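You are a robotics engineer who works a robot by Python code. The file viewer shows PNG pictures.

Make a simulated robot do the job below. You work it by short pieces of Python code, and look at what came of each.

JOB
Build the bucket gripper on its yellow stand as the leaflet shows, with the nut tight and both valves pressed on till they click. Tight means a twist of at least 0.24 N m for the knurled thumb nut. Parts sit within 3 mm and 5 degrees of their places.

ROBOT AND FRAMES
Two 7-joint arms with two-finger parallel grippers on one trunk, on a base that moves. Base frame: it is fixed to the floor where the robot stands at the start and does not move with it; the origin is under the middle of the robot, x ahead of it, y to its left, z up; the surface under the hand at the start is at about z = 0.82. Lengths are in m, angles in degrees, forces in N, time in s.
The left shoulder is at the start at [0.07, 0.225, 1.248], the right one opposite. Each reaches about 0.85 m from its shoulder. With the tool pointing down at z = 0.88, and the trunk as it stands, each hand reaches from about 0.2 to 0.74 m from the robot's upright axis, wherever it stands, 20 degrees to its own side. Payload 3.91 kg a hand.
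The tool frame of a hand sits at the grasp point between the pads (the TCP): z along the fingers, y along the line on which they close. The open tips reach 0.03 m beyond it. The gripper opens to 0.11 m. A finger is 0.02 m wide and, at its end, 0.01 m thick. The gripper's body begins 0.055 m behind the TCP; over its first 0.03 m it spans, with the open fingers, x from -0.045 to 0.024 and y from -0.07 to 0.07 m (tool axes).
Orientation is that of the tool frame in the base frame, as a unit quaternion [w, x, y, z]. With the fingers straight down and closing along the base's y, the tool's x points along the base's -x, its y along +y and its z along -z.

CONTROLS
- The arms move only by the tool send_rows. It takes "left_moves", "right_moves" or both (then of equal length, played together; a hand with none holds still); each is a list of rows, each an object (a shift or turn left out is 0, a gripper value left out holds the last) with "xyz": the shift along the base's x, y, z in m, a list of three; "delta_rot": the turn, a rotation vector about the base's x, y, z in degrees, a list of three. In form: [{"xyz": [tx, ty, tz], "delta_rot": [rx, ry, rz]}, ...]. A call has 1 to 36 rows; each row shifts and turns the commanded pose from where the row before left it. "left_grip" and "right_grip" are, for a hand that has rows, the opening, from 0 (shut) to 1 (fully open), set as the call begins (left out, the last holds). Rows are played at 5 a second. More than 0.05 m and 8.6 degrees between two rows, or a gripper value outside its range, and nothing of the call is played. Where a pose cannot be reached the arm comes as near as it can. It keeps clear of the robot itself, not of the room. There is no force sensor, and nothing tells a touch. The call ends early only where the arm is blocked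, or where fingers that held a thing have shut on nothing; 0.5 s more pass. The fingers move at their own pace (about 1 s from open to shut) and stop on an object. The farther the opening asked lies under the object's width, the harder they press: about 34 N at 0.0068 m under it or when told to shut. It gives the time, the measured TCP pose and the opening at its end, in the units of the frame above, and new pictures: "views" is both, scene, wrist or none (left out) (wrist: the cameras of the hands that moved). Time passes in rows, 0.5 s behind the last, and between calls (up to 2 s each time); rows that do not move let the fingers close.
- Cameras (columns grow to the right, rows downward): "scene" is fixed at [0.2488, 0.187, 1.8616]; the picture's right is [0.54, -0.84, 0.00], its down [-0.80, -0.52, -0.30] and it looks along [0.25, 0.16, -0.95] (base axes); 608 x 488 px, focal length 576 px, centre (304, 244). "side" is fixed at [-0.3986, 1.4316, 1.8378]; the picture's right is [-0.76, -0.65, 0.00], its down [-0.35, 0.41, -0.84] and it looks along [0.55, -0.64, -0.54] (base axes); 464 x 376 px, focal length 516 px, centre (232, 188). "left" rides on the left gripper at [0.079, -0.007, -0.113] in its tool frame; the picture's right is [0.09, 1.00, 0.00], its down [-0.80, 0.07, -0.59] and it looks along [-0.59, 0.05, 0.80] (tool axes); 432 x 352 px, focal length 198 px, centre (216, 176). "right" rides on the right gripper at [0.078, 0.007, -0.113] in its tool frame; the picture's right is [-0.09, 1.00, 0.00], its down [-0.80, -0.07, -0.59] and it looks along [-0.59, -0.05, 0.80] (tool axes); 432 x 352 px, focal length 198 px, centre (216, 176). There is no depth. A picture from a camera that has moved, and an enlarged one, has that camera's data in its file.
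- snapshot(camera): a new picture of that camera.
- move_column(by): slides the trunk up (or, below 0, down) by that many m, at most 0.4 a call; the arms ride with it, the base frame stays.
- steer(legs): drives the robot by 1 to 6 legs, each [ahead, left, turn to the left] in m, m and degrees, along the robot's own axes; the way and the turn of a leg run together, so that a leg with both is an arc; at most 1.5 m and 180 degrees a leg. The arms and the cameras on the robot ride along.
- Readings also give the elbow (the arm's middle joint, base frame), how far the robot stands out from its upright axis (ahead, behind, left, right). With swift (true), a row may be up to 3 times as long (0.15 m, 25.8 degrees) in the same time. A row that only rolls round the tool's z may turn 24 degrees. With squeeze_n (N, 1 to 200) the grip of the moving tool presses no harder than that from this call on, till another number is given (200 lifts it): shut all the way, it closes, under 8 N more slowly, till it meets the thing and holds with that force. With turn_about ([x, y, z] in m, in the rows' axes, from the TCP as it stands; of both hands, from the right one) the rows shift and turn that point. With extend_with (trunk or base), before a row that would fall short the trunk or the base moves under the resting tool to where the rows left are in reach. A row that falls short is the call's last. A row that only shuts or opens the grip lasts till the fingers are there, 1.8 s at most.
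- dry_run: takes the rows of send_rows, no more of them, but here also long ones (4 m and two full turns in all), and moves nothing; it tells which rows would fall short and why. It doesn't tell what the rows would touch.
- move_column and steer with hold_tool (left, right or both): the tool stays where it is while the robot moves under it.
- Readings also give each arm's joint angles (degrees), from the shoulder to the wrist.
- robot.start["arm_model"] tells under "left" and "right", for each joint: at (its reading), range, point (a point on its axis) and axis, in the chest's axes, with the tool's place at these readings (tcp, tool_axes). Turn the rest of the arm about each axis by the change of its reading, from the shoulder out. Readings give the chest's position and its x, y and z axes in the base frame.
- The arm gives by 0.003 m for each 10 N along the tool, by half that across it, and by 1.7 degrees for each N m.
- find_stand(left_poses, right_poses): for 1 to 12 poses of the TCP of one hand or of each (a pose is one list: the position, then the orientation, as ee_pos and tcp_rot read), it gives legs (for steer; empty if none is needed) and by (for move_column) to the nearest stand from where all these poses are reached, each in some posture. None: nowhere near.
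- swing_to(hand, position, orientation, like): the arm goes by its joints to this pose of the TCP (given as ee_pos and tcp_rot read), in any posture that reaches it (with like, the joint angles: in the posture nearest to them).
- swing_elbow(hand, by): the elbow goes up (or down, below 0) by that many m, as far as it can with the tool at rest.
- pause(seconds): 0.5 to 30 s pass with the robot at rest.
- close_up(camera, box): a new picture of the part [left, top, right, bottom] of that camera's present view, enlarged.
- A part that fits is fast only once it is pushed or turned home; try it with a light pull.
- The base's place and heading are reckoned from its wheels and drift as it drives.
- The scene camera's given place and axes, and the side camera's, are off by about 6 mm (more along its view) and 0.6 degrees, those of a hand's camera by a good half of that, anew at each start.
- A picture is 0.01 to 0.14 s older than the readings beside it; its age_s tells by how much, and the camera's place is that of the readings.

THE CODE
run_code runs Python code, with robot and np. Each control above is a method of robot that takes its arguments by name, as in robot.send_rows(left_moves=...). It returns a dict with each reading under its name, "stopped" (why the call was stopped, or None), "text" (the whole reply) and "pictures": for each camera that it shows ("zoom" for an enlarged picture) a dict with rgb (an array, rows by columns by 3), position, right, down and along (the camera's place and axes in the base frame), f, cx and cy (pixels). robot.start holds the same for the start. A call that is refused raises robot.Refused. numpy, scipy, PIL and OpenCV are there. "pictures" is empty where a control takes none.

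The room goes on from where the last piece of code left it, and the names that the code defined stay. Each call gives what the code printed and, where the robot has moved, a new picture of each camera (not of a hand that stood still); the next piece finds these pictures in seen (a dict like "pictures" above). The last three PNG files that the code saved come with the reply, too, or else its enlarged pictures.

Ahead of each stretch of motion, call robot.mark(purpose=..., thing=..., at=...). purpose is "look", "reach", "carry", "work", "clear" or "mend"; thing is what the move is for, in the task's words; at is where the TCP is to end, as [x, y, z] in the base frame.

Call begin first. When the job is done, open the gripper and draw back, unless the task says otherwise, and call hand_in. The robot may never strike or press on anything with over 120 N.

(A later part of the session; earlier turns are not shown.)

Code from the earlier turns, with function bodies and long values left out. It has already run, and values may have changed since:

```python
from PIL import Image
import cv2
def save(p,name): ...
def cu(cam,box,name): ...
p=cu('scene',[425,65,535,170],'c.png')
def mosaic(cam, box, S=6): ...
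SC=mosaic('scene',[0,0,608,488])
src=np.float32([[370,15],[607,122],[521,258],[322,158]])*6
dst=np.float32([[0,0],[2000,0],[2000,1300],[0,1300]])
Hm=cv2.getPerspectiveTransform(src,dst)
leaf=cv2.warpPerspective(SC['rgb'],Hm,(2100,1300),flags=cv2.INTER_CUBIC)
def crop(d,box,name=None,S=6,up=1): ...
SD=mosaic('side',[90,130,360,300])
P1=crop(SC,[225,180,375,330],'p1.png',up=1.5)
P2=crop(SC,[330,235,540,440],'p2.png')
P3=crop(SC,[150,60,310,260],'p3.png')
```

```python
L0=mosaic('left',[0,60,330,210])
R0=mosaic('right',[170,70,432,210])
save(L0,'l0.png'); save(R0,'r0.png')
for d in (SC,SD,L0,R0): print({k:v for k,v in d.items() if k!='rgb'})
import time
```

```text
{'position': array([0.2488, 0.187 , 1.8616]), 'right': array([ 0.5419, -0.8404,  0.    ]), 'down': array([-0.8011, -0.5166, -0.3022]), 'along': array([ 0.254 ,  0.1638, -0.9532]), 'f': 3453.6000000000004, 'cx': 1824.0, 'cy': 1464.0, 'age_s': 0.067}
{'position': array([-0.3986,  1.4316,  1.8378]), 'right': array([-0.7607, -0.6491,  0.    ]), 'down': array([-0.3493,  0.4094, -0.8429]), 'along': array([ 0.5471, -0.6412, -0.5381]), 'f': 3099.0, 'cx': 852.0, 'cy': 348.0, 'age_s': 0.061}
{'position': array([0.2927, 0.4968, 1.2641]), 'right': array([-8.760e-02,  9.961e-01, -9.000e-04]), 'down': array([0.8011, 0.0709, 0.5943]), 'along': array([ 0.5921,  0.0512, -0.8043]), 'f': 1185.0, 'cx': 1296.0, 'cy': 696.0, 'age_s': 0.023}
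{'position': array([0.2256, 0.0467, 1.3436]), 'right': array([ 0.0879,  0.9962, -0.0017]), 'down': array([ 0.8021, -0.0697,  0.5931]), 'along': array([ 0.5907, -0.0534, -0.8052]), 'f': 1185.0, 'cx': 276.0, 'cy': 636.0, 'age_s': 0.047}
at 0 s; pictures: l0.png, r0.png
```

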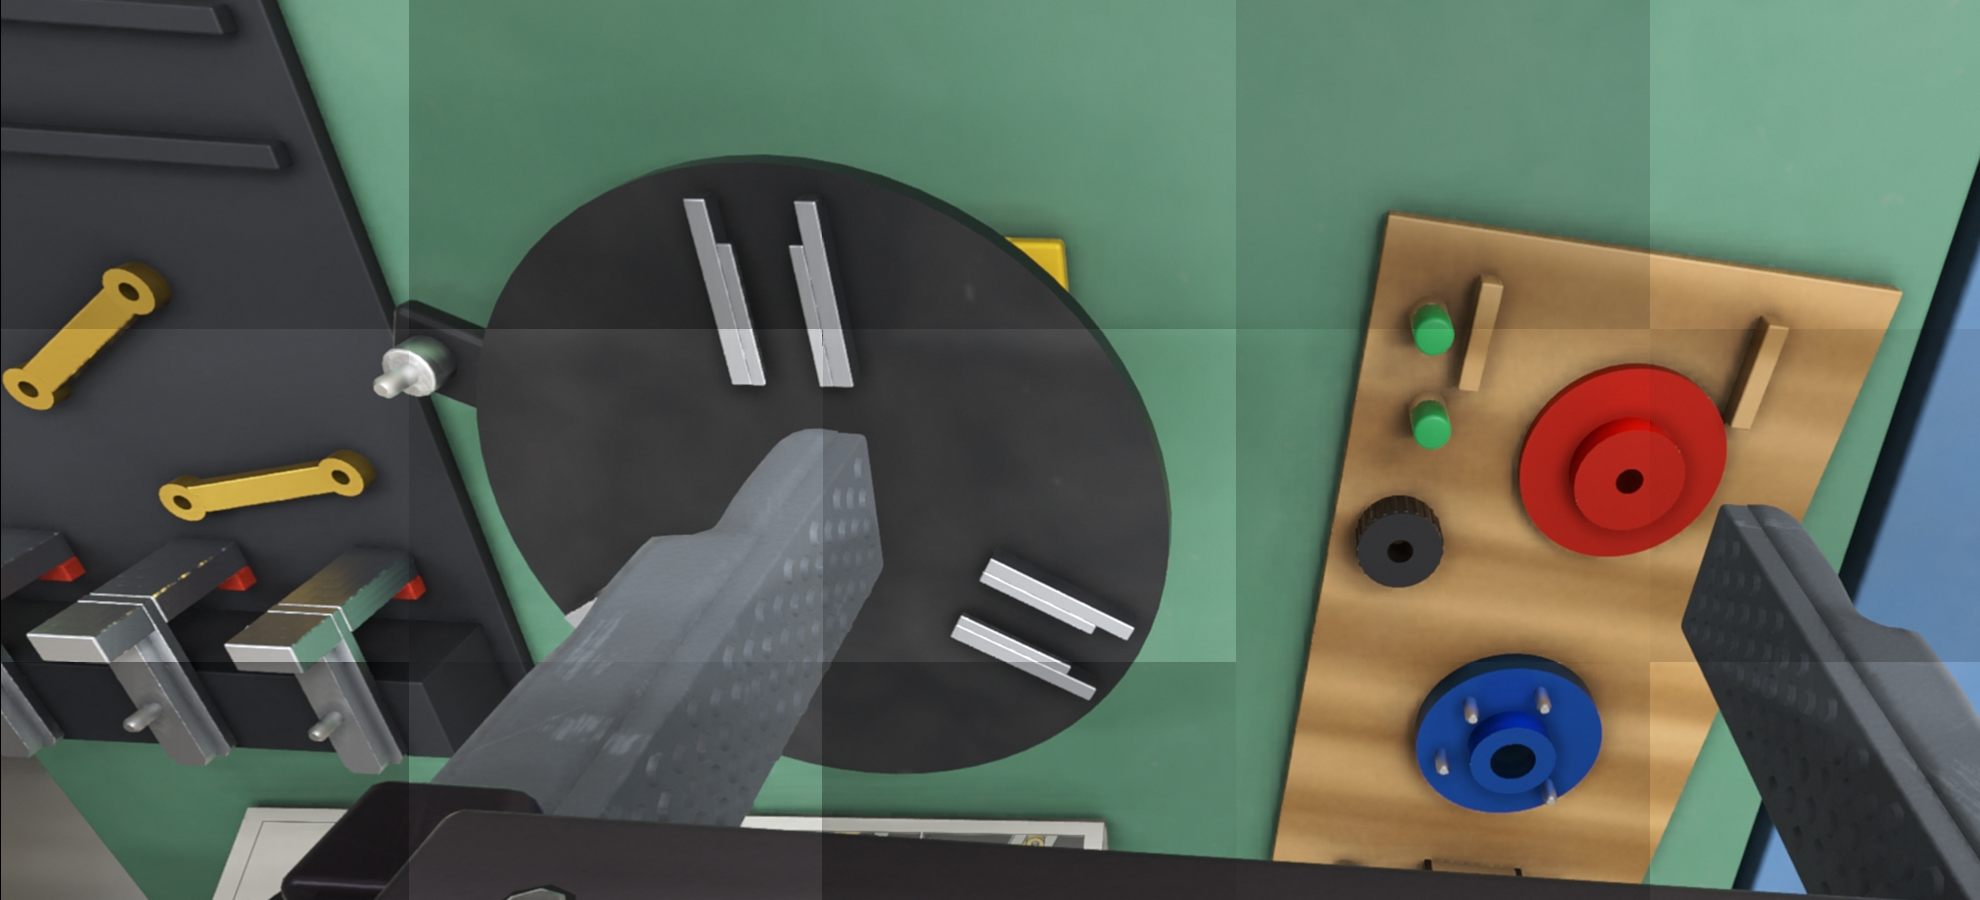

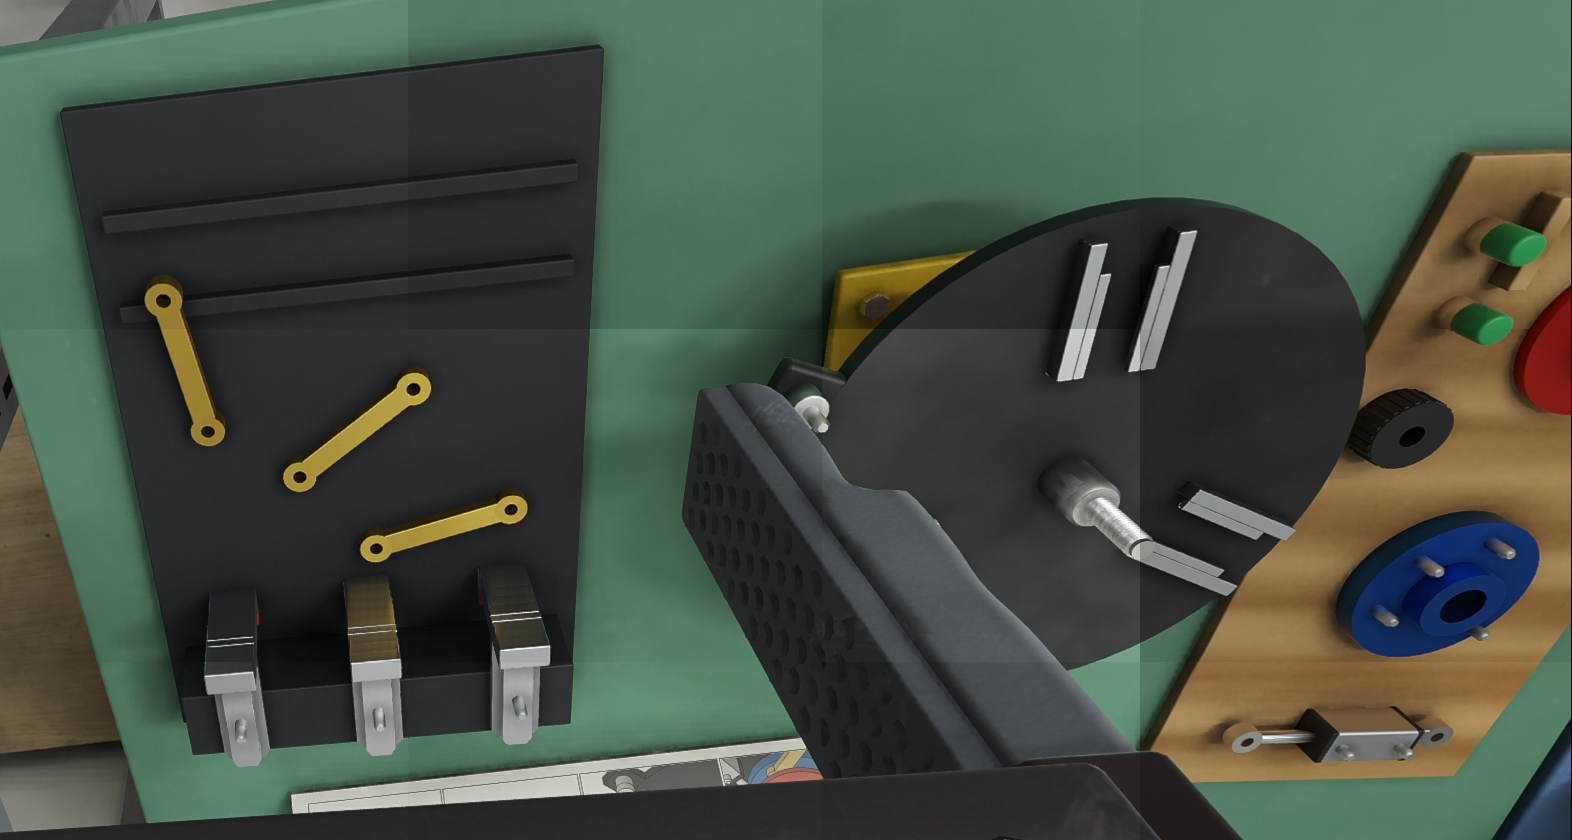

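```python
from scipy.spatial.transform import Rotation as Rot
from scipy.optimize import least_squares
np.set_printoptions(precision=4,suppress=True,linewidth=160)
def camR(d):
    M=np.array([d['right'],d['down'],d['along']]).T
    u,s,vt=np.linalg.svd(M); return u@vt
def corrected(d,c):
    R=camR(d); e=dict(d)
    e['position']=np.array(d['position'])+R@c[:3]
    R2=R@Rot.from_rotvec(c[3:6]).as_matrix()
    e['right'],e['down'],e['along']=R2.T
    return e
def proj(d,P):
    q=(np.atleast_2d(P)-d['position'])@camR(d)
    return np.c_[d['cx']+d['f']*q[:,0]/q[:,2],d['cy']+d['f']*q[:,1]/q[:,2]]
def ray(d,uv):
    v=camR(d)@np.array([(uv[0]-d['cx'])/d['f'],(uv[1]-d['cy'])/d['f'],1]); return v/np.linalg.norm(v)
def onz(d,uv,z):
    v=ray(d,uv); return d['position']+v*(z-d['position'][2])/v[2]
def tri(lst):
    A=np.zeros((3,3));b=np.zeros(3)
    for d,uv in lst:
        v=ray(d,uv);M=np.eye(3)-np.outer(v,v);A+=M;b+=M@d['position']
    return np.linalg.solve(A,b)
OBS=[]
def add(cam,d,pts):
    for k,uv in pts.items(): OBS.append((cam,d,k,np.array(uv,float)+0.5))
add('scene',P1,dict(stud=(658,550),anch=(1062,1132),A1=(305,1049),A2=(474,1143),A3=(447,808),A4=(615,897),B1=(1208,710),B2=(1199,529),B3=(926,716),B4=(920,534),C1=(470,153),C2=(309,241),C3=(608,372),C4=(446,462)))
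add('scene',P2,dict(l1a=(490,438),l1b=(714,511),l2a=(515,718),l2b=(750,701),l3a=(831,862),l3b=(761,1089),j1=(672,165),j2=(890,287),j3=(1114,412)))
add('scene',P3,dict(hub=(422,465),h1=(406,383),h2=(513,491),h3=(348,524),h4=(439,550),nut=(414,805),ce=(495,194),cr=(747,354),v1=(300,928),n1=(554,210),n2=(630,258)))
add('right',R0,dict(l1a=(511,509),l1b=(376,548),l2a=(413,388),l2b=(299,477),l3a=(207,431),l3b=(163,300),j1=(521,713),j2=(379,725),j3=(240,736),hub=(1465,606),h1=(1485,636),h2=(1393,620),h3=(1510,553),h4=(1438,571),nut=(1412,436),ce=(1438,736),cr=(1246,742),v1=(1496,327),v2=(1527,247),stud=(1142,549),anch=(823,427),A1=(1196,231),A2=(1090,244),A3=(1154,369),A4=(1058,380),C1=(1228,596),C4=(1199,488)))
add('left',L0,dict(l1a=(340,477),l1b=(182,502),l2a=(128,291),l2b=(28,388),j1=(316,734),j2=(131,724),hub=(1512,761),h1=(1551,799),h2=(1442,768),h3=(1544,707),h4=(1471,717),nut=(1400,551),red=(1629,481),v1=(1432,431),v2=(1434,336),anch=(382,386),A1=(815,201),A2=(683,199),A3=(853,386),A4=(733,384),C1=(1090,699),C2=(1134,628),C3=(951,636),C4=(991,558)))
add('side',SD,dict(stud=(889,325),anch=(1086,318),l1b=(1114,281),l2a=(1208,341),l2b=(1204,281),l3a=(1280,269),l3b=(1384,286),j2=(1037,159),j3=(1101,119),hub=(379,627),h1=(319,632),h2=(411,597),h3=(408,658),h4=(440,625),nut=(599,656),ce=(193,605),cr=(348,520),red=(538,764),v1=(670,692),v2=(729,715),n1=(232,562),n2=(279,536)))
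cams=['scene','side','left','right']
names=sorted({k for _,_,k,_ in OBS if sum(o[2]==k for o in OBS)>1})
X0=np.array([tri([(d,uv) for _,d,k,uv in OBS if k==n]) for n in names])
def res(x):
    C=x[:24].reshape(4,6);X=x[24:].reshape(-1,3);r=[]
    for cam,d,k,uv in OBS:
        if k in names:
            r+=list((proj(corrected(d,C[cams.index(cam)]),X[names.index(k)])[0]-uv)/1.0)
    for i in range(4):
        s=1 if i<2 else .55
        r+=list(C[i,:3]/(0.004*s))+list(C[i,3:]/(np.radians(.4)*s))
    return np.array(r)
sol=least_squares(res,np.r_[np.zeros(24),X0.ravel()],x_scale=1e-3,loss='soft_l1')
CC=dict(zip(cams,sol.x[:24].reshape(4,6)));PT=dict(zip(names,sol.x[24:].reshape(-1,3)))
print(np.sqrt(np.mean(sol.fun**2)),np.abs(sol.fun).max())
for k in CC: print(k,CC[k][:3],np.degrees(CC[k][3:]))
for k in PT: print(k,PT[k])
print({k:v for k,v in robot.start.items() if k not in('pictures','arm_model','text')})
```

```text
0.5483608674824448 2.160855318365975
scene [-0.0007 -0.0046  0.0049] [0.1366 0.1286 0.2336]
side [ 0.0011 -0.0021 -0.0039] [ 0.0783 -0.0365  0.2743]
left [-0.0047 -0.0014  0.0016] [ 0.0549 -0.0449 -0.0092]
right [ 0.0012  0.0005 -0.0019] [-0.1067  0.0827 -0.0002]
A1 [0.3895 0.3659 0.9157]
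A2 [0.3916 0.3297 0.9158]
A3 [0.4425 0.3693 0.9158]
A4 [0.4447 0.3333 0.9164]
C1 [0.5557 0.4389 0.9157]
C2 [0.5235 0.4552 0.9153]
C3 [0.532  0.3912 0.9156]
C4 [0.4999 0.4075 0.9149]
anch [0.4482 0.2386 0.9321]
ce [0.7207 0.6593 0.8437]
cr [0.7159 0.5542 0.8435]
h1 [0.6425 0.6393 0.8525]
h2 [0.6287 0.5873 0.8522]
h3 [0.5902 0.625  0.853 ]
h4 [0.5984 0.5949 0.8529]
hub [0.6203 0.617  0.8541]
j1 [0.6124 0.1352 0.8987]
j2 [0.6139 0.0654 0.8989]
j3 [ 0.6161 -0.0046  0.898 ]
l1a [0.5309 0.1373 0.8391]
l1b [0.5477 0.0704 0.8387]
l2a [0.4625 0.0905 0.8389]
l2b [0.5038 0.0349 0.8387]
l3a [ 0.4754 -0.0063  0.8397]
l3b [ 0.4074 -0.0168  0.8489]
n1 [0.7194 0.6326 0.8578]
n2 [0.7178 0.6011 0.8582]
nut [0.5236 0.5536 0.8455]
red [0.4844 0.6364 0.8477]
stud [0.4937 0.3546 0.964 ]
v1 [0.4686 0.5574 0.8526]
v2 [0.4332 0.5524 0.8528]
{'stopped': None, 't': 0.0, 'left_ee_pos': [0.3701, 0.5017, 1.1486], 'left_tcp_rot': [0.0, 0.0, 1.0, -0.001], 'left_opening': 0.11, 'left_joint angles': [4.0, 134.6, -12.8, 103.6, -70.3, 41.2, 104.2], 'left_elbow': [0.0747, 0.4406, 1.4552], 'right_ee_pos': [0.3047, 0.0416, 1.2305], 'right_tcp_rot': [0.0, 0.0, 1.0, -0.001], 'right_opening': 0.1099, 'right_joint angles': [160.4, 9.9, -108.1, 112.2, -50.5, 61.2, -156.1], 'right_elbow': [0.1784, -0.258, 1.5299], 'trunk travel left (down, up)': [-0.743, 0.197], 'robot x, y, heading': [0.0011, -0.0003, -0.1], 'stands out': [0.415, 0.265, 0.572, 0.323], 'chest position': [0.0036, 0.0036, 1.2471], 'chest axes': [[1.0, 0.0, -0.0026], [0.0, 1.0, -0.002], [0.0026, 0.002, 1.0]]}
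at 0 s; pictures: none, as the robot has not moved
```

```python
def sub(d,box,up=1,name=None):
    return crop(d,box,name,S=1,up=up)
def gam(d,g=0.6):
    e=dict(d); e['rgb']=(255*(d['rgb']/255.)**g).astype(np.uint8); return e
Ja=sub(gam(SD),[890,100,1190,340],5,'a.png')
Jb=sub(gam(L0),[0,510,480,800],3.5,'b.png')
Jc=sub(gam(P2),[500,40,980,500],3,'c.png')
```

```text
at 0 s; pictures: a.png, b.png, c.png
```

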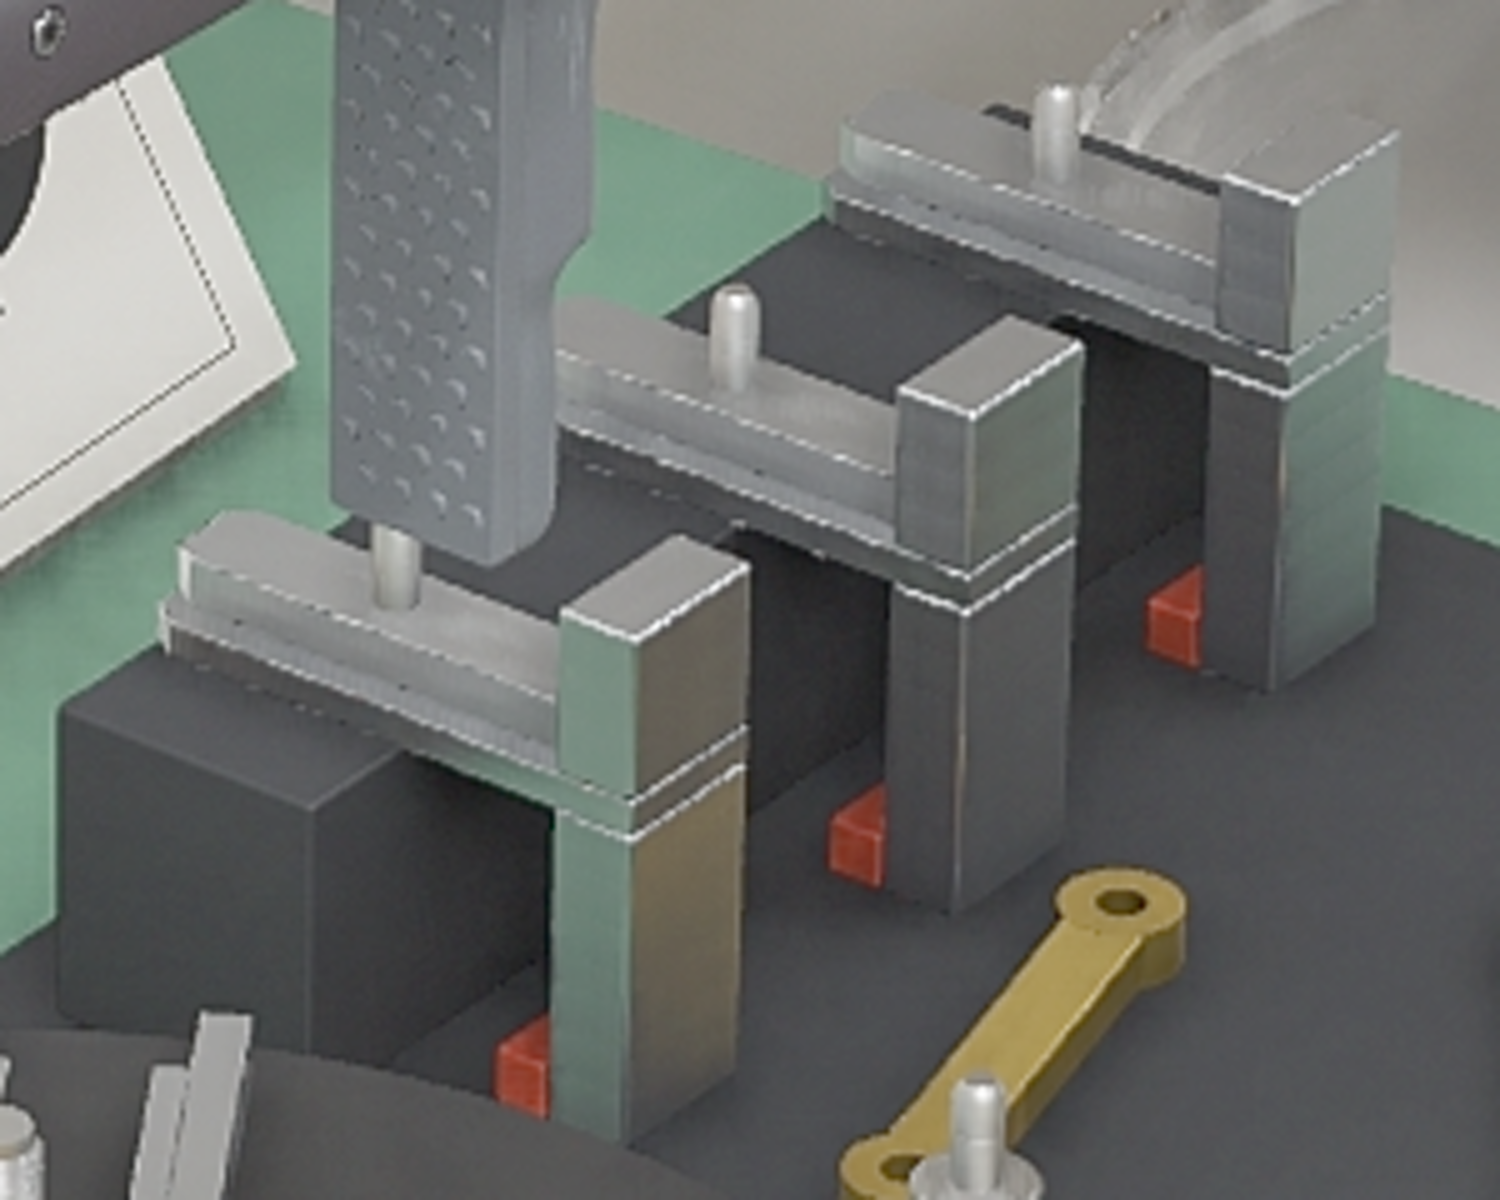

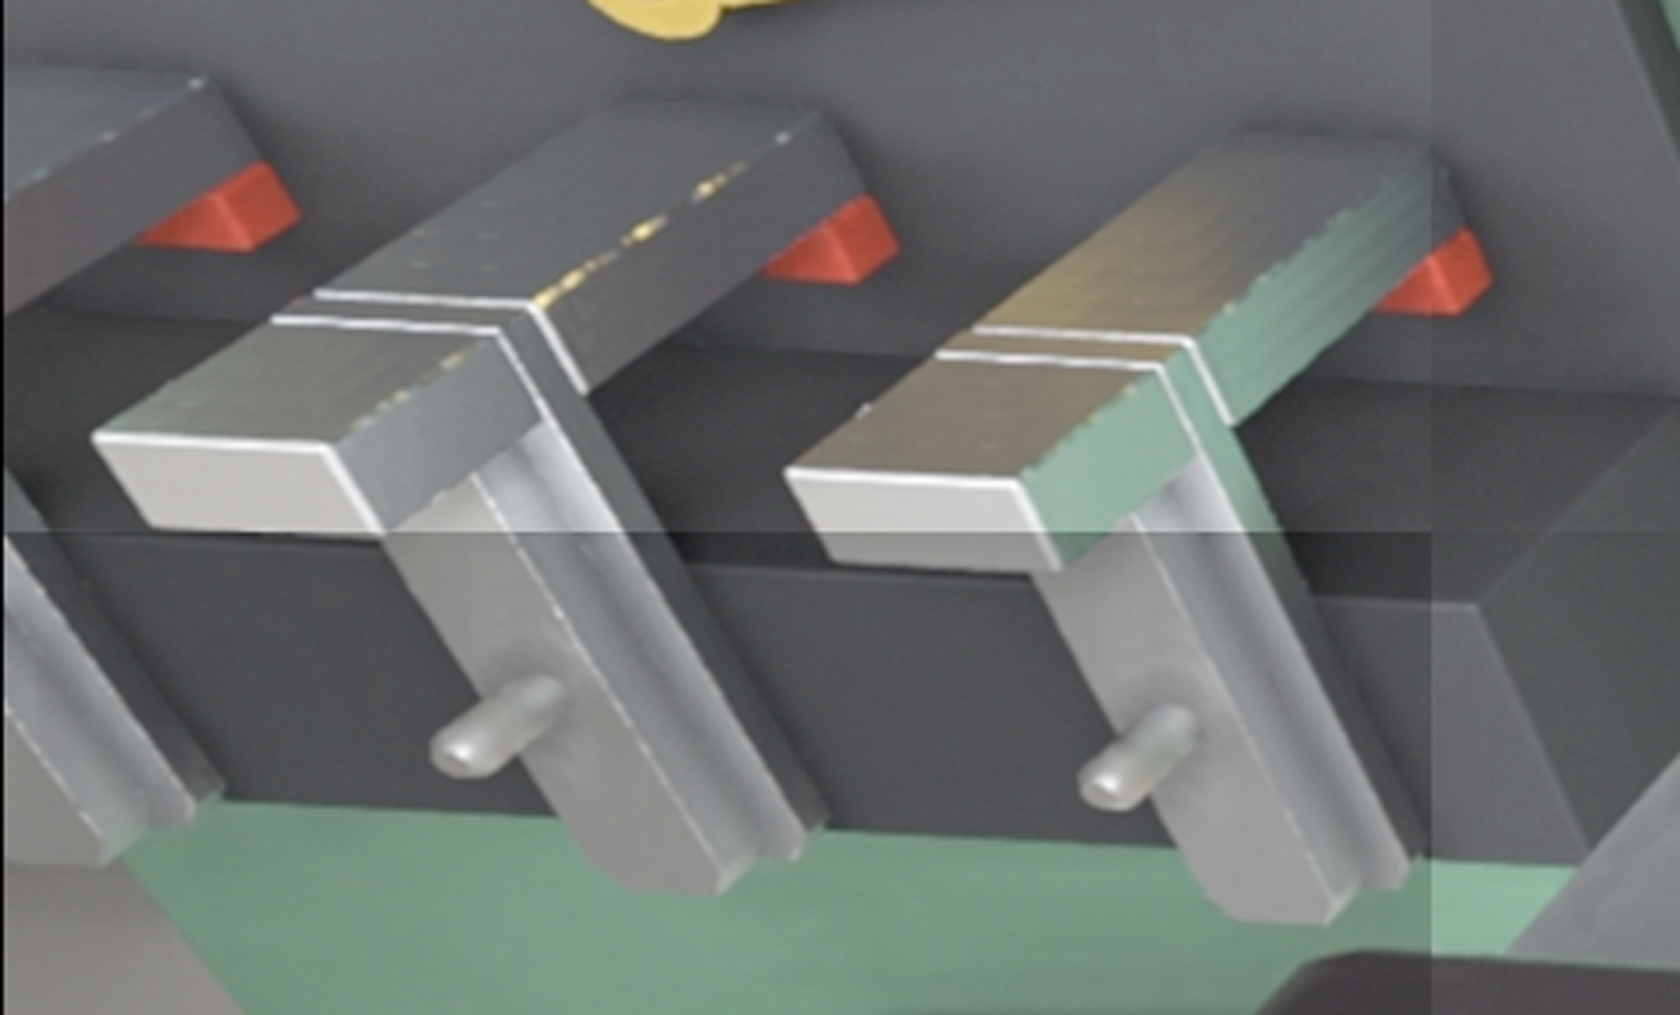

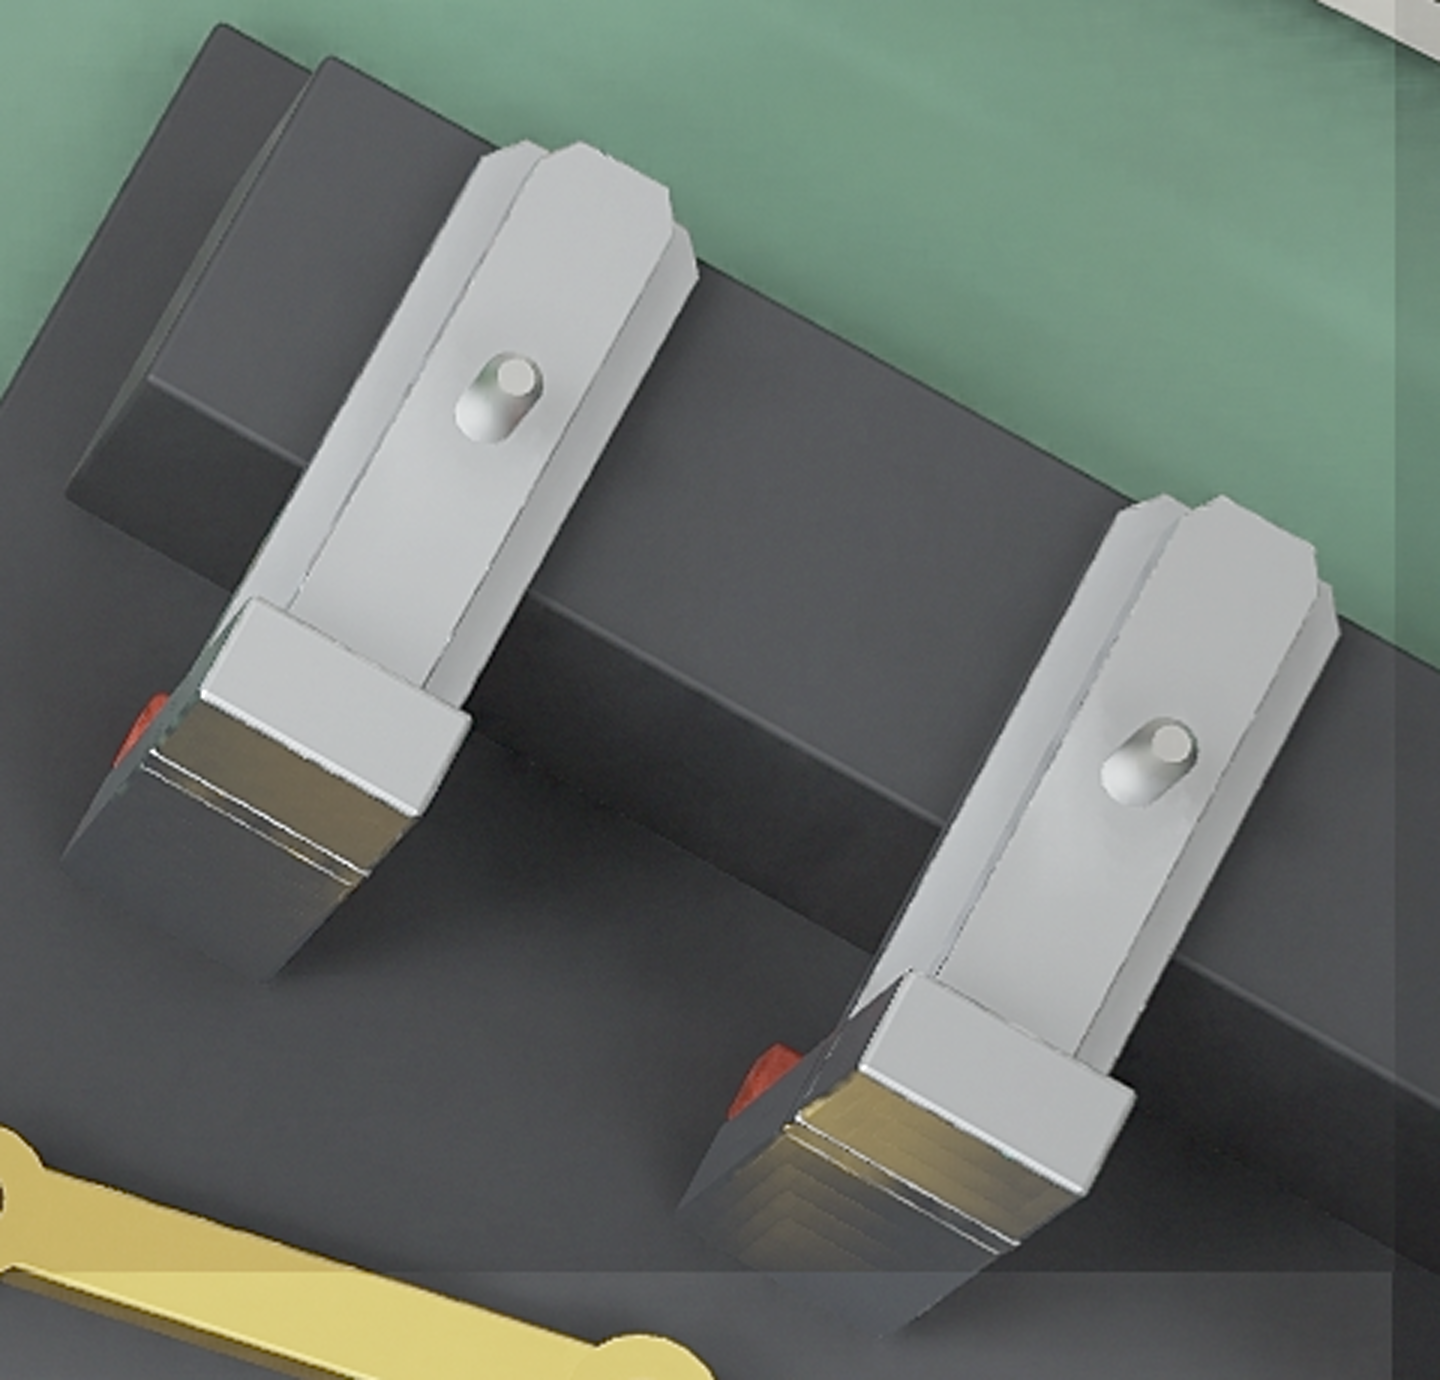

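View /workdir/runs/start0/l1.png

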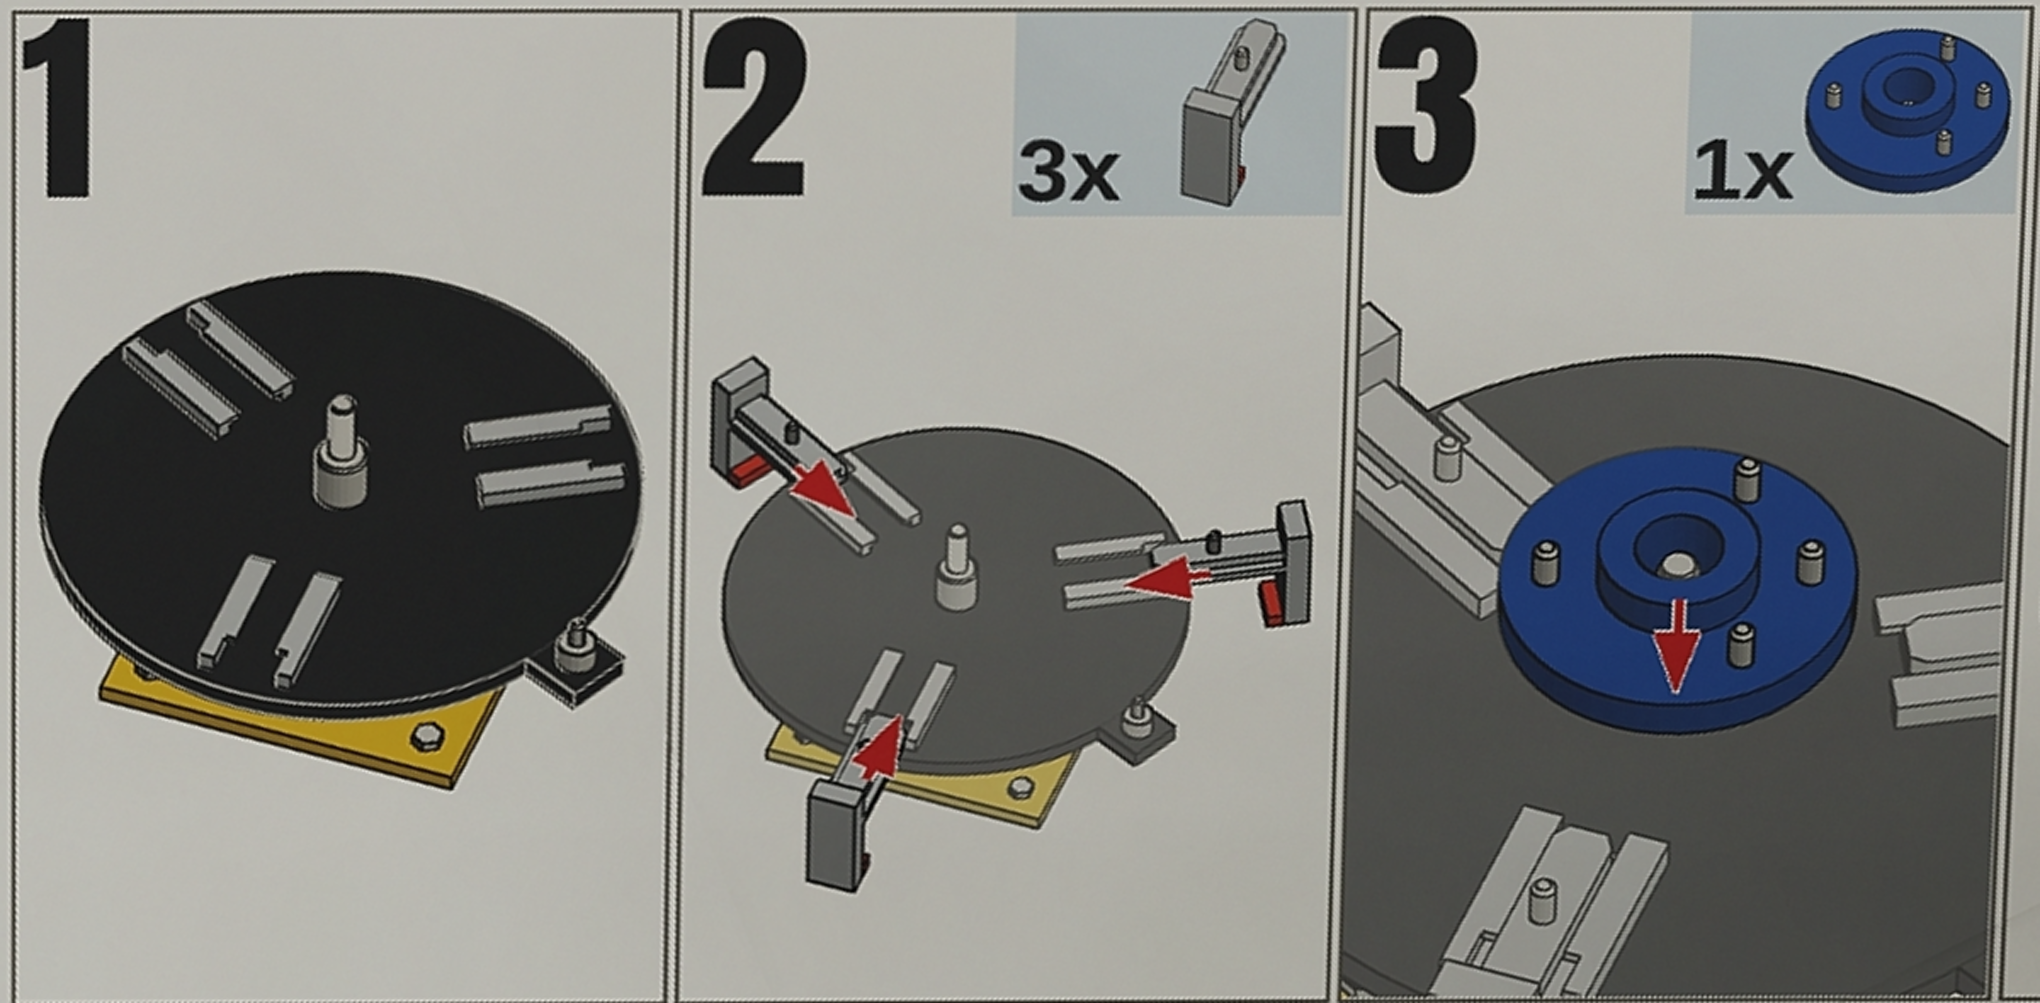

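```python
cJa,cJb,cJc=corrected(Ja,CC['side']),corrected(Jb,CC['left']),corrected(Jc,CC['scene'])
F={'RL':((636,640),(1020,481),(201,694)),'RR':((748,567),(786,468),(417,815)),'FL':((561,610),(1061,570),(253,596)),'FR':((680,535),(833,560),(471,714)),
'flT':((633,804),(1162,367),(152,753)),'flB':((632,838),(1189,341),(143,766)),'leg':((622,1147),(1432,143),(61,858)),
'nL':(None,(1328,923),(581,141)),'nR':(None,(1238,919),(668,188)),'cL':((182,548),(1335,900),(537,157)),'fcL':((163,606),(1408,868),(482,157))}
JP={}
for k,v in F.items():
    l=[(d,uv) for d,uv in zip((cJa,cJb,cJc),v) if uv]
    P=tri(l);JP[k]=P;print(k,P,(P-PT['j1'])*1000,[np.round(np.linalg.norm(proj(d,P)[0]-uv),1) for d,uv in l])
def ortho(d,c,z,half,ang=0,ppm=8000,name=None,grid=0.01,g=1.0):
    # top view of the plane z; picture's up = direction ang, about c
    hx,hy=(half,half) if np.isscalar(half) else half
    a=np.radians(ang);u=np.array([np.cos(a),np.sin(a),0]);v=np.array([np.sin(a),-np.cos(a),0])
    W,H=int(2*hy*ppm),int(2*hx*ppm)
    jj,ii=np.meshgrid(np.arange(W)+.5,np.arange(H)+.5)
    P=np.array([c[0],c[1],z])+((H/2-ii)/ppm)[...,None]*u+((jj-W/2)/ppm)[...,None]*v
    uv=proj(d,P.reshape(-1,3)).reshape(H,W,2).astype(np.float32)-.5
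    im=cv2.remap(d['rgb'],uv[...,0],uv[...,1],cv2.INTER_CUBIC)
    if g!=1: im=(255*(im/255.)**g).astype(np.uint8)
    if grid:
        o=im.copy()
        for k in range(-60,61):
            col=(255,0,0) if k==0 else (0,255,255)
            x=int(round(W/2+k*grid*ppm));y=int(round(H/2+k*grid*ppm))
            cv2.line(o,(x,0),(x,H),col,1);cv2.line(o,(0,y),(W,y),col,1)
        im=cv2.addWeighted(im,.65,o,.35,0)
    if name: Image.fromarray(im).save(name)
    return im
cSC=corrected(SC,CC['scene']);cSD=corrected(SD,CC['side']);cL0=corrected(L0,CC['left']);cR0=corrected(R0,CC['right'])
cP1=corrected(P1,CC['scene'])
G={k:onz(cP1,uv,0.9157) for c,d,k,uv in OBS if d is P1 and k[0] in 'ABC'}
ctr=np.mean(list(G.values()),axis=0);print('ctr',ctr)
for g in 'ABC':
    o=(G[g+'1']+G[g+'2'])/2-ctr;i=(G[g+'3']+G[g+'4'])/2-ctr
    print(g,np.linalg.norm(o),np.linalg.norm(i),np.degrees(np.arctan2(o[1],o[0])),np.degrees(np.arctan2(i[1],i[0])),np.linalg.norm(G[g+'1']-G[g+'2']))
a=PT['anch']-ctr;print('anch',np.hypot(*a[:2]),np.degrees(np.arctan2(a[1],a[0])))
for h in ['h1','h2','h3','h4']:
    a=PT[h]-PT['hub'];print(h,np.hypot(*a[:2]),np.degrees(np.arctan2(a[1],a[0])))
for l in '123': print(np.linalg.norm(PT['l%sa'%l]-PT['l%sb'%l]))
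print(np.linalg.norm(PT['ce']-PT['cr']))
ims=[ortho(d,ctr,0.9077,0.14,183.5,3500,g=.6) for d in (cSC,cSD,cL0,cR0)]
Image.fromarray(np.vstack([np.hstack(ims[:2]),np.hstack(ims[2:])])).save('a.png')
Sb=sub(gam(SD),[670,280,1130,570],4,'b.png')
```

```text
RL [0.5674 0.1461 0.9031] [-45.0132  10.8582   4.321 ] [np.float64(3.3), np.float64(4.1), np.float64(2.6)]
RR [0.5679 0.123  0.9031] [-44.5221 -12.2038   4.3615] [np.float64(3.0), np.float64(3.6), np.float64(0.3)]
FL [0.5784 0.1466 0.9036] [-34.0718  11.3121   4.8235] [np.float64(2.6), np.float64(1.2), np.float64(2.5)]
FR [0.5788 0.1234 0.9038] [-33.6144 -11.8874   5.0943] [np.float64(2.0), np.float64(0.4), np.float64(2.5)]
flT [0.5673 0.1462 0.8805] [-45.1768  10.9661 -18.2541] [np.float64(1.4), np.float64(3.7), np.float64(3.7)]
flB [0.5672 0.1461 0.8756] [-45.2529  10.8514 -23.1314] [np.float64(2.2), np.float64(2.6), np.float64(3.5)]
leg [0.5677 0.1461 0.8314] [-44.7174  10.9069 -67.3205] [np.float64(1.4), np.float64(2.9), np.float64(3.7)]
nL [0.642  0.1409 0.8866] [ 29.5167   5.6298 -12.1511] [np.float64(1.8), np.float64(2.1)]
nR [0.6417 0.1313 0.8874] [ 29.2982  -3.9101 -11.3164] [np.float64(0.2), np.float64(0.3)]
cL [0.638  0.1441 0.8883] [ 25.5274   8.8435 -10.477 ] [np.float64(11.4), np.float64(6.8), np.float64(7.3)]
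fcL [0.6376 0.1485 0.882 ] [ 25.1777  13.2213 -16.7205] [np.float64(10.5), np.float64(6.7), np.float64(8.6)]
ctr [0.4936 0.3544 0.9157]
A 0.10329452145421246 0.05014628755047841 -176.37735013684488 -176.3938512852751 0.03622377710531466
B 0.10343507872374534 0.04996342930623928 -56.310246008295096 -56.368431714349505 0.036114740650320616
C 0.10324855736503398 0.05004694110633075 63.60548173171628 63.68158857844608 0.03622706414465132
anch 0.12437936125977116 -111.4186364377717
h1 0.03140410840295599 45.01354790208023
h2 0.030912335804332954 -74.182229396677
h3 0.03108687659986323 165.1426284874553
h4 0.03111847345461512 -134.68599516313407
0.06906772770216933
0.06929640262183007
0.06935822356511016
0.10524568766923059
at 0 s; pictures: a.png, b.png
```

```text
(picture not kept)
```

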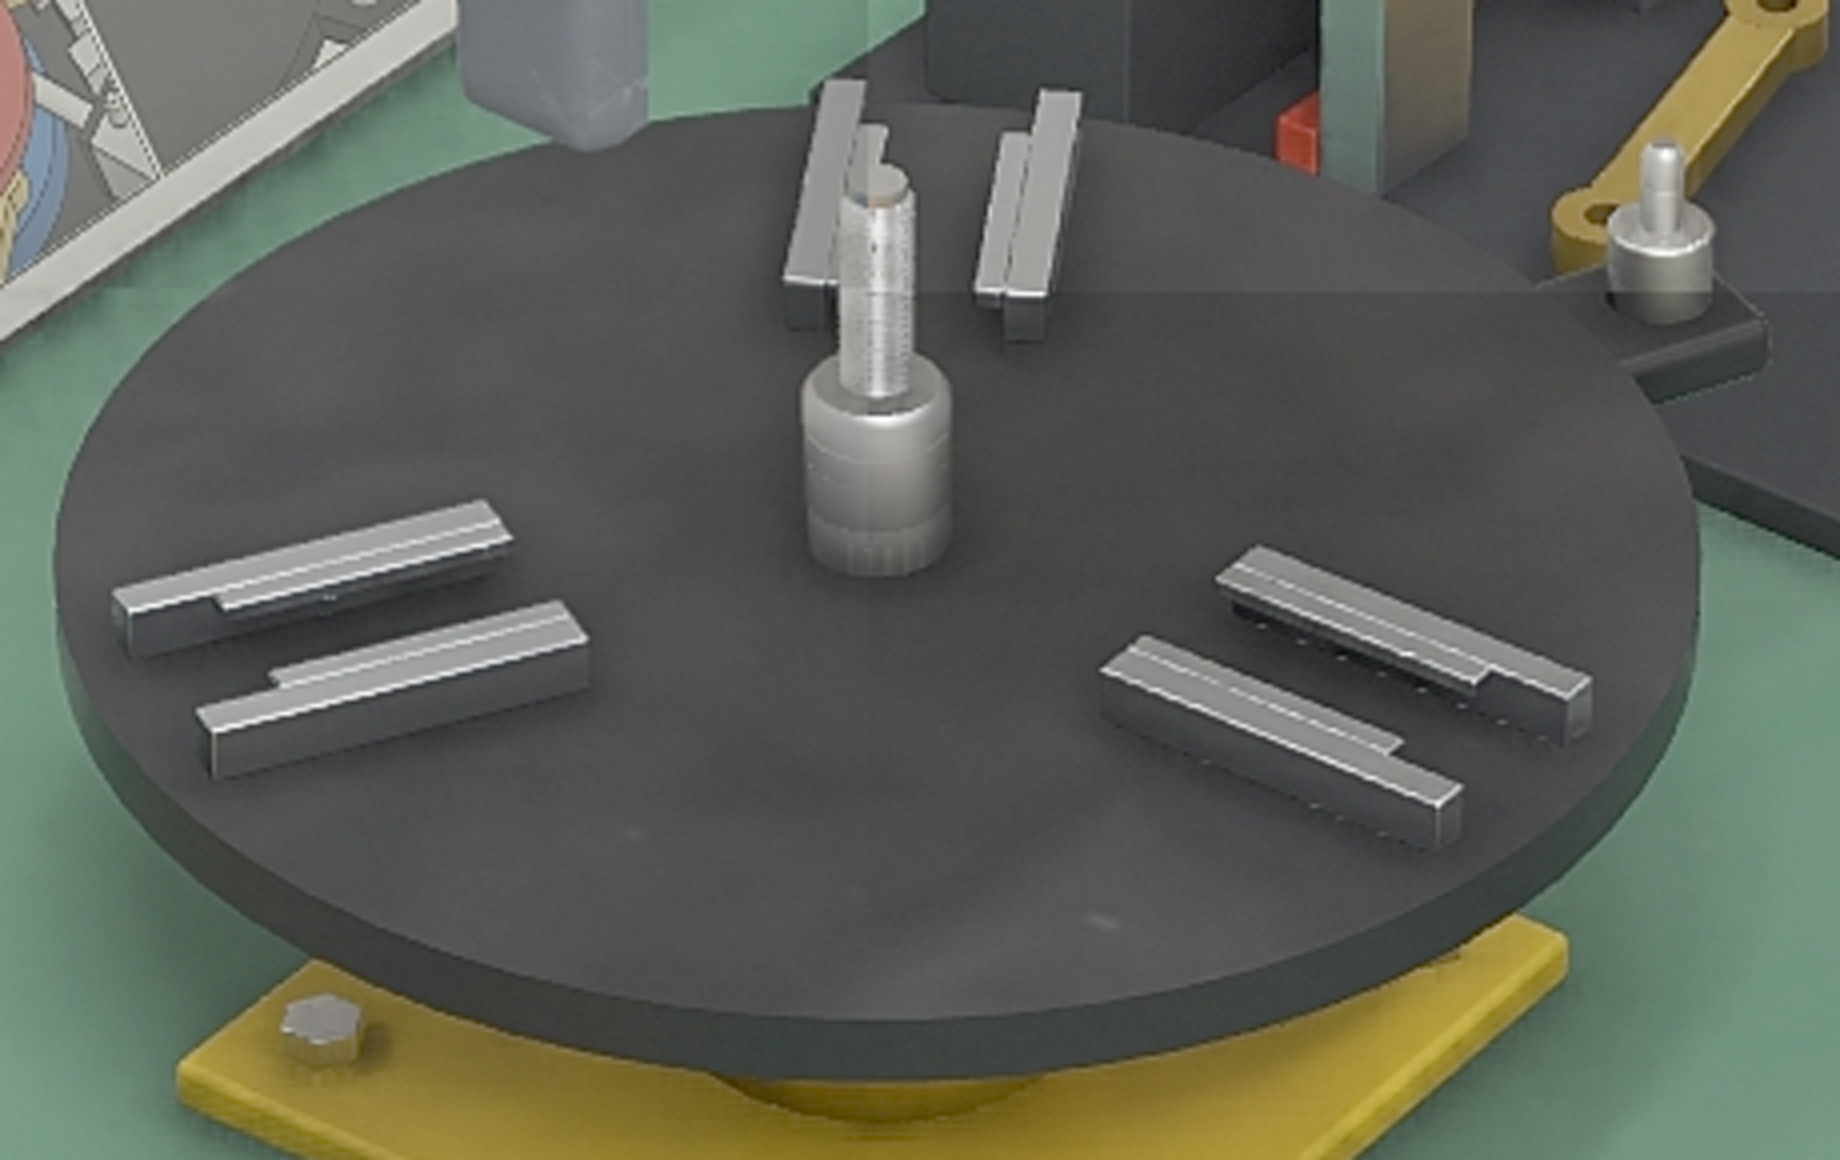

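```python
for h in ('left','right'):
    print({k:v for k,v in robot.start['pictures'][h].items() if k!='rgb'})
r=robot.snapshot(camera='left');print(r['text']);print(r.keys())
R_DOWN=Rot.from_quat([0,1,0,0])
def RZ(a): return Rot.from_euler('z',a,degrees=True)
def ori(psi): return RZ(psi)*R_DOWN
def q2R(q): return Rot.from_quat([q[1],q[2],q[3],q[0]])
def R2q(R): x,y,z,w=R.as_quat(); return [w,x,y,z]
def dirv(a): return np.array([np.cos(np.radians(a)),np.sin(np.radians(a)),0])
def dry(p0,psi0,wps):
    rows=[];p=np.array(p0);s=psi0
    for q,t in wps:
        n=int(np.ceil(max(abs(t-s)/90,1)))
        for i in range(n): rows.append(dict(xyz=list((np.array(q)-p)/n),delta_rot=[0,0,(t-s)/n]))
        p=np.array(q);s=t
    r=robot.dry_run(left_moves=rows);print(r['text']);return r
p0=robot.start['left_ee_pos']
def at(a,r,z): p=ctr+dirv(a)*r; p[2]=z; return p
r=dry(p0,0,[([.573,.135,1.0],-88.5),([.573,.135,.92],-88.5)])
print(r)
r=dry(p0,0,[([.573,.135,1.0],-178.5),([.573,.135,.92],-178.5)])
r=dry(p0,0,[([.573,.135,1.0],1.5),([.573,.135,.92],1.5)])
r=dry(p0,0,[([.577,-.005,1.0],-88.5),([.577,-.005,.92],-88.5)])
r=dry(p0,0,[([.44,-.01,1.0],-171),([.44,-.01,.865],-171)])
```

```text
{'position': array([0.2927, 0.4968, 1.2641]), 'right': array([-0.0876,  0.9961, -0.0009]), 'down': array([0.8011, 0.0709, 0.5943]), 'along': array([ 0.5921,  0.0512, -0.8043]), 'f': 197.5, 'cx': 216.0, 'cy': 176.0, 'age_s': 0.023}
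{'position': array([0.2256, 0.0467, 1.3436]), 'right': array([ 0.0879,  0.9962, -0.0017]), 'down': array([ 0.8021, -0.0697,  0.5931]), 'along': array([ 0.5907, -0.0534, -0.8052]), 'f': 197.5, 'cx': 216.0, 'cy': 176.0, 'age_s': 0.047}
taken
dict_keys(['stopped', 'text', 'taken', 'pictures'])
left hand would fall short: row 1, 2 (row 1: joint 1, 2 at its end (1 is at the shoulder); short by 0.077 m and 15.0 degrees; another posture of the arm reaches the last pose; with extend_with the robot looks for a place from which the rows are in reach)
{'stopped': None, 'text': 'left hand would fall short: row 1, 2 (row 1: joint 1, 2 at its end (1 is at the shoulder); short by 0.077 m and 15.0 degrees; another posture of the arm reaches the last pose; with extend_with the robot looks for a place from which the rows are in reach)', 'left hand would fall short': 'row 1, 2 (row 1: joint 1, 2 at its end (1 is at the shoulder); short by 0.077 m and 15.0 degrees; another posture of the arm reaches the last pose; with extend_with the robot looks for a place from which the rows are in reach)', 'pictures': {}}
left hand would fall short: row 2, 3 (row 2: joint 1, 2 at its end (1 is at the shoulder); short by 0.076 m and 29.0 degrees; another posture of the arm reaches the last pose; with extend_with the robot looks for a place from which the rows are in reach)
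left hand would fall short: row 1, 2 (row 1: joint 1, 2 at its end (1 is at the shoulder); short by 0.075 m and 0.0 degrees; another posture of the arm reaches the last pose; with extend_with the robot looks for a place from which the rows are in reach)
left hand would fall short: row 1, 2 (row 1: joint 1, 2 at its end (1 is at the shoulder); short by 0.187 m and 29.0 degrees; another posture of the arm reaches the last pose; with extend_with the robot looks for a place from which the rows are in reach)
left hand would fall short: row 2, 3 (row 2: joint 1, 2 at its end (1 is at the shoulder); short by 0.126 m and 39.0 degrees; another posture of the arm reaches the last pose; with extend_with the robot looks for a place from which the rows are in reach)
at 0 s; pictures: scene, side
```

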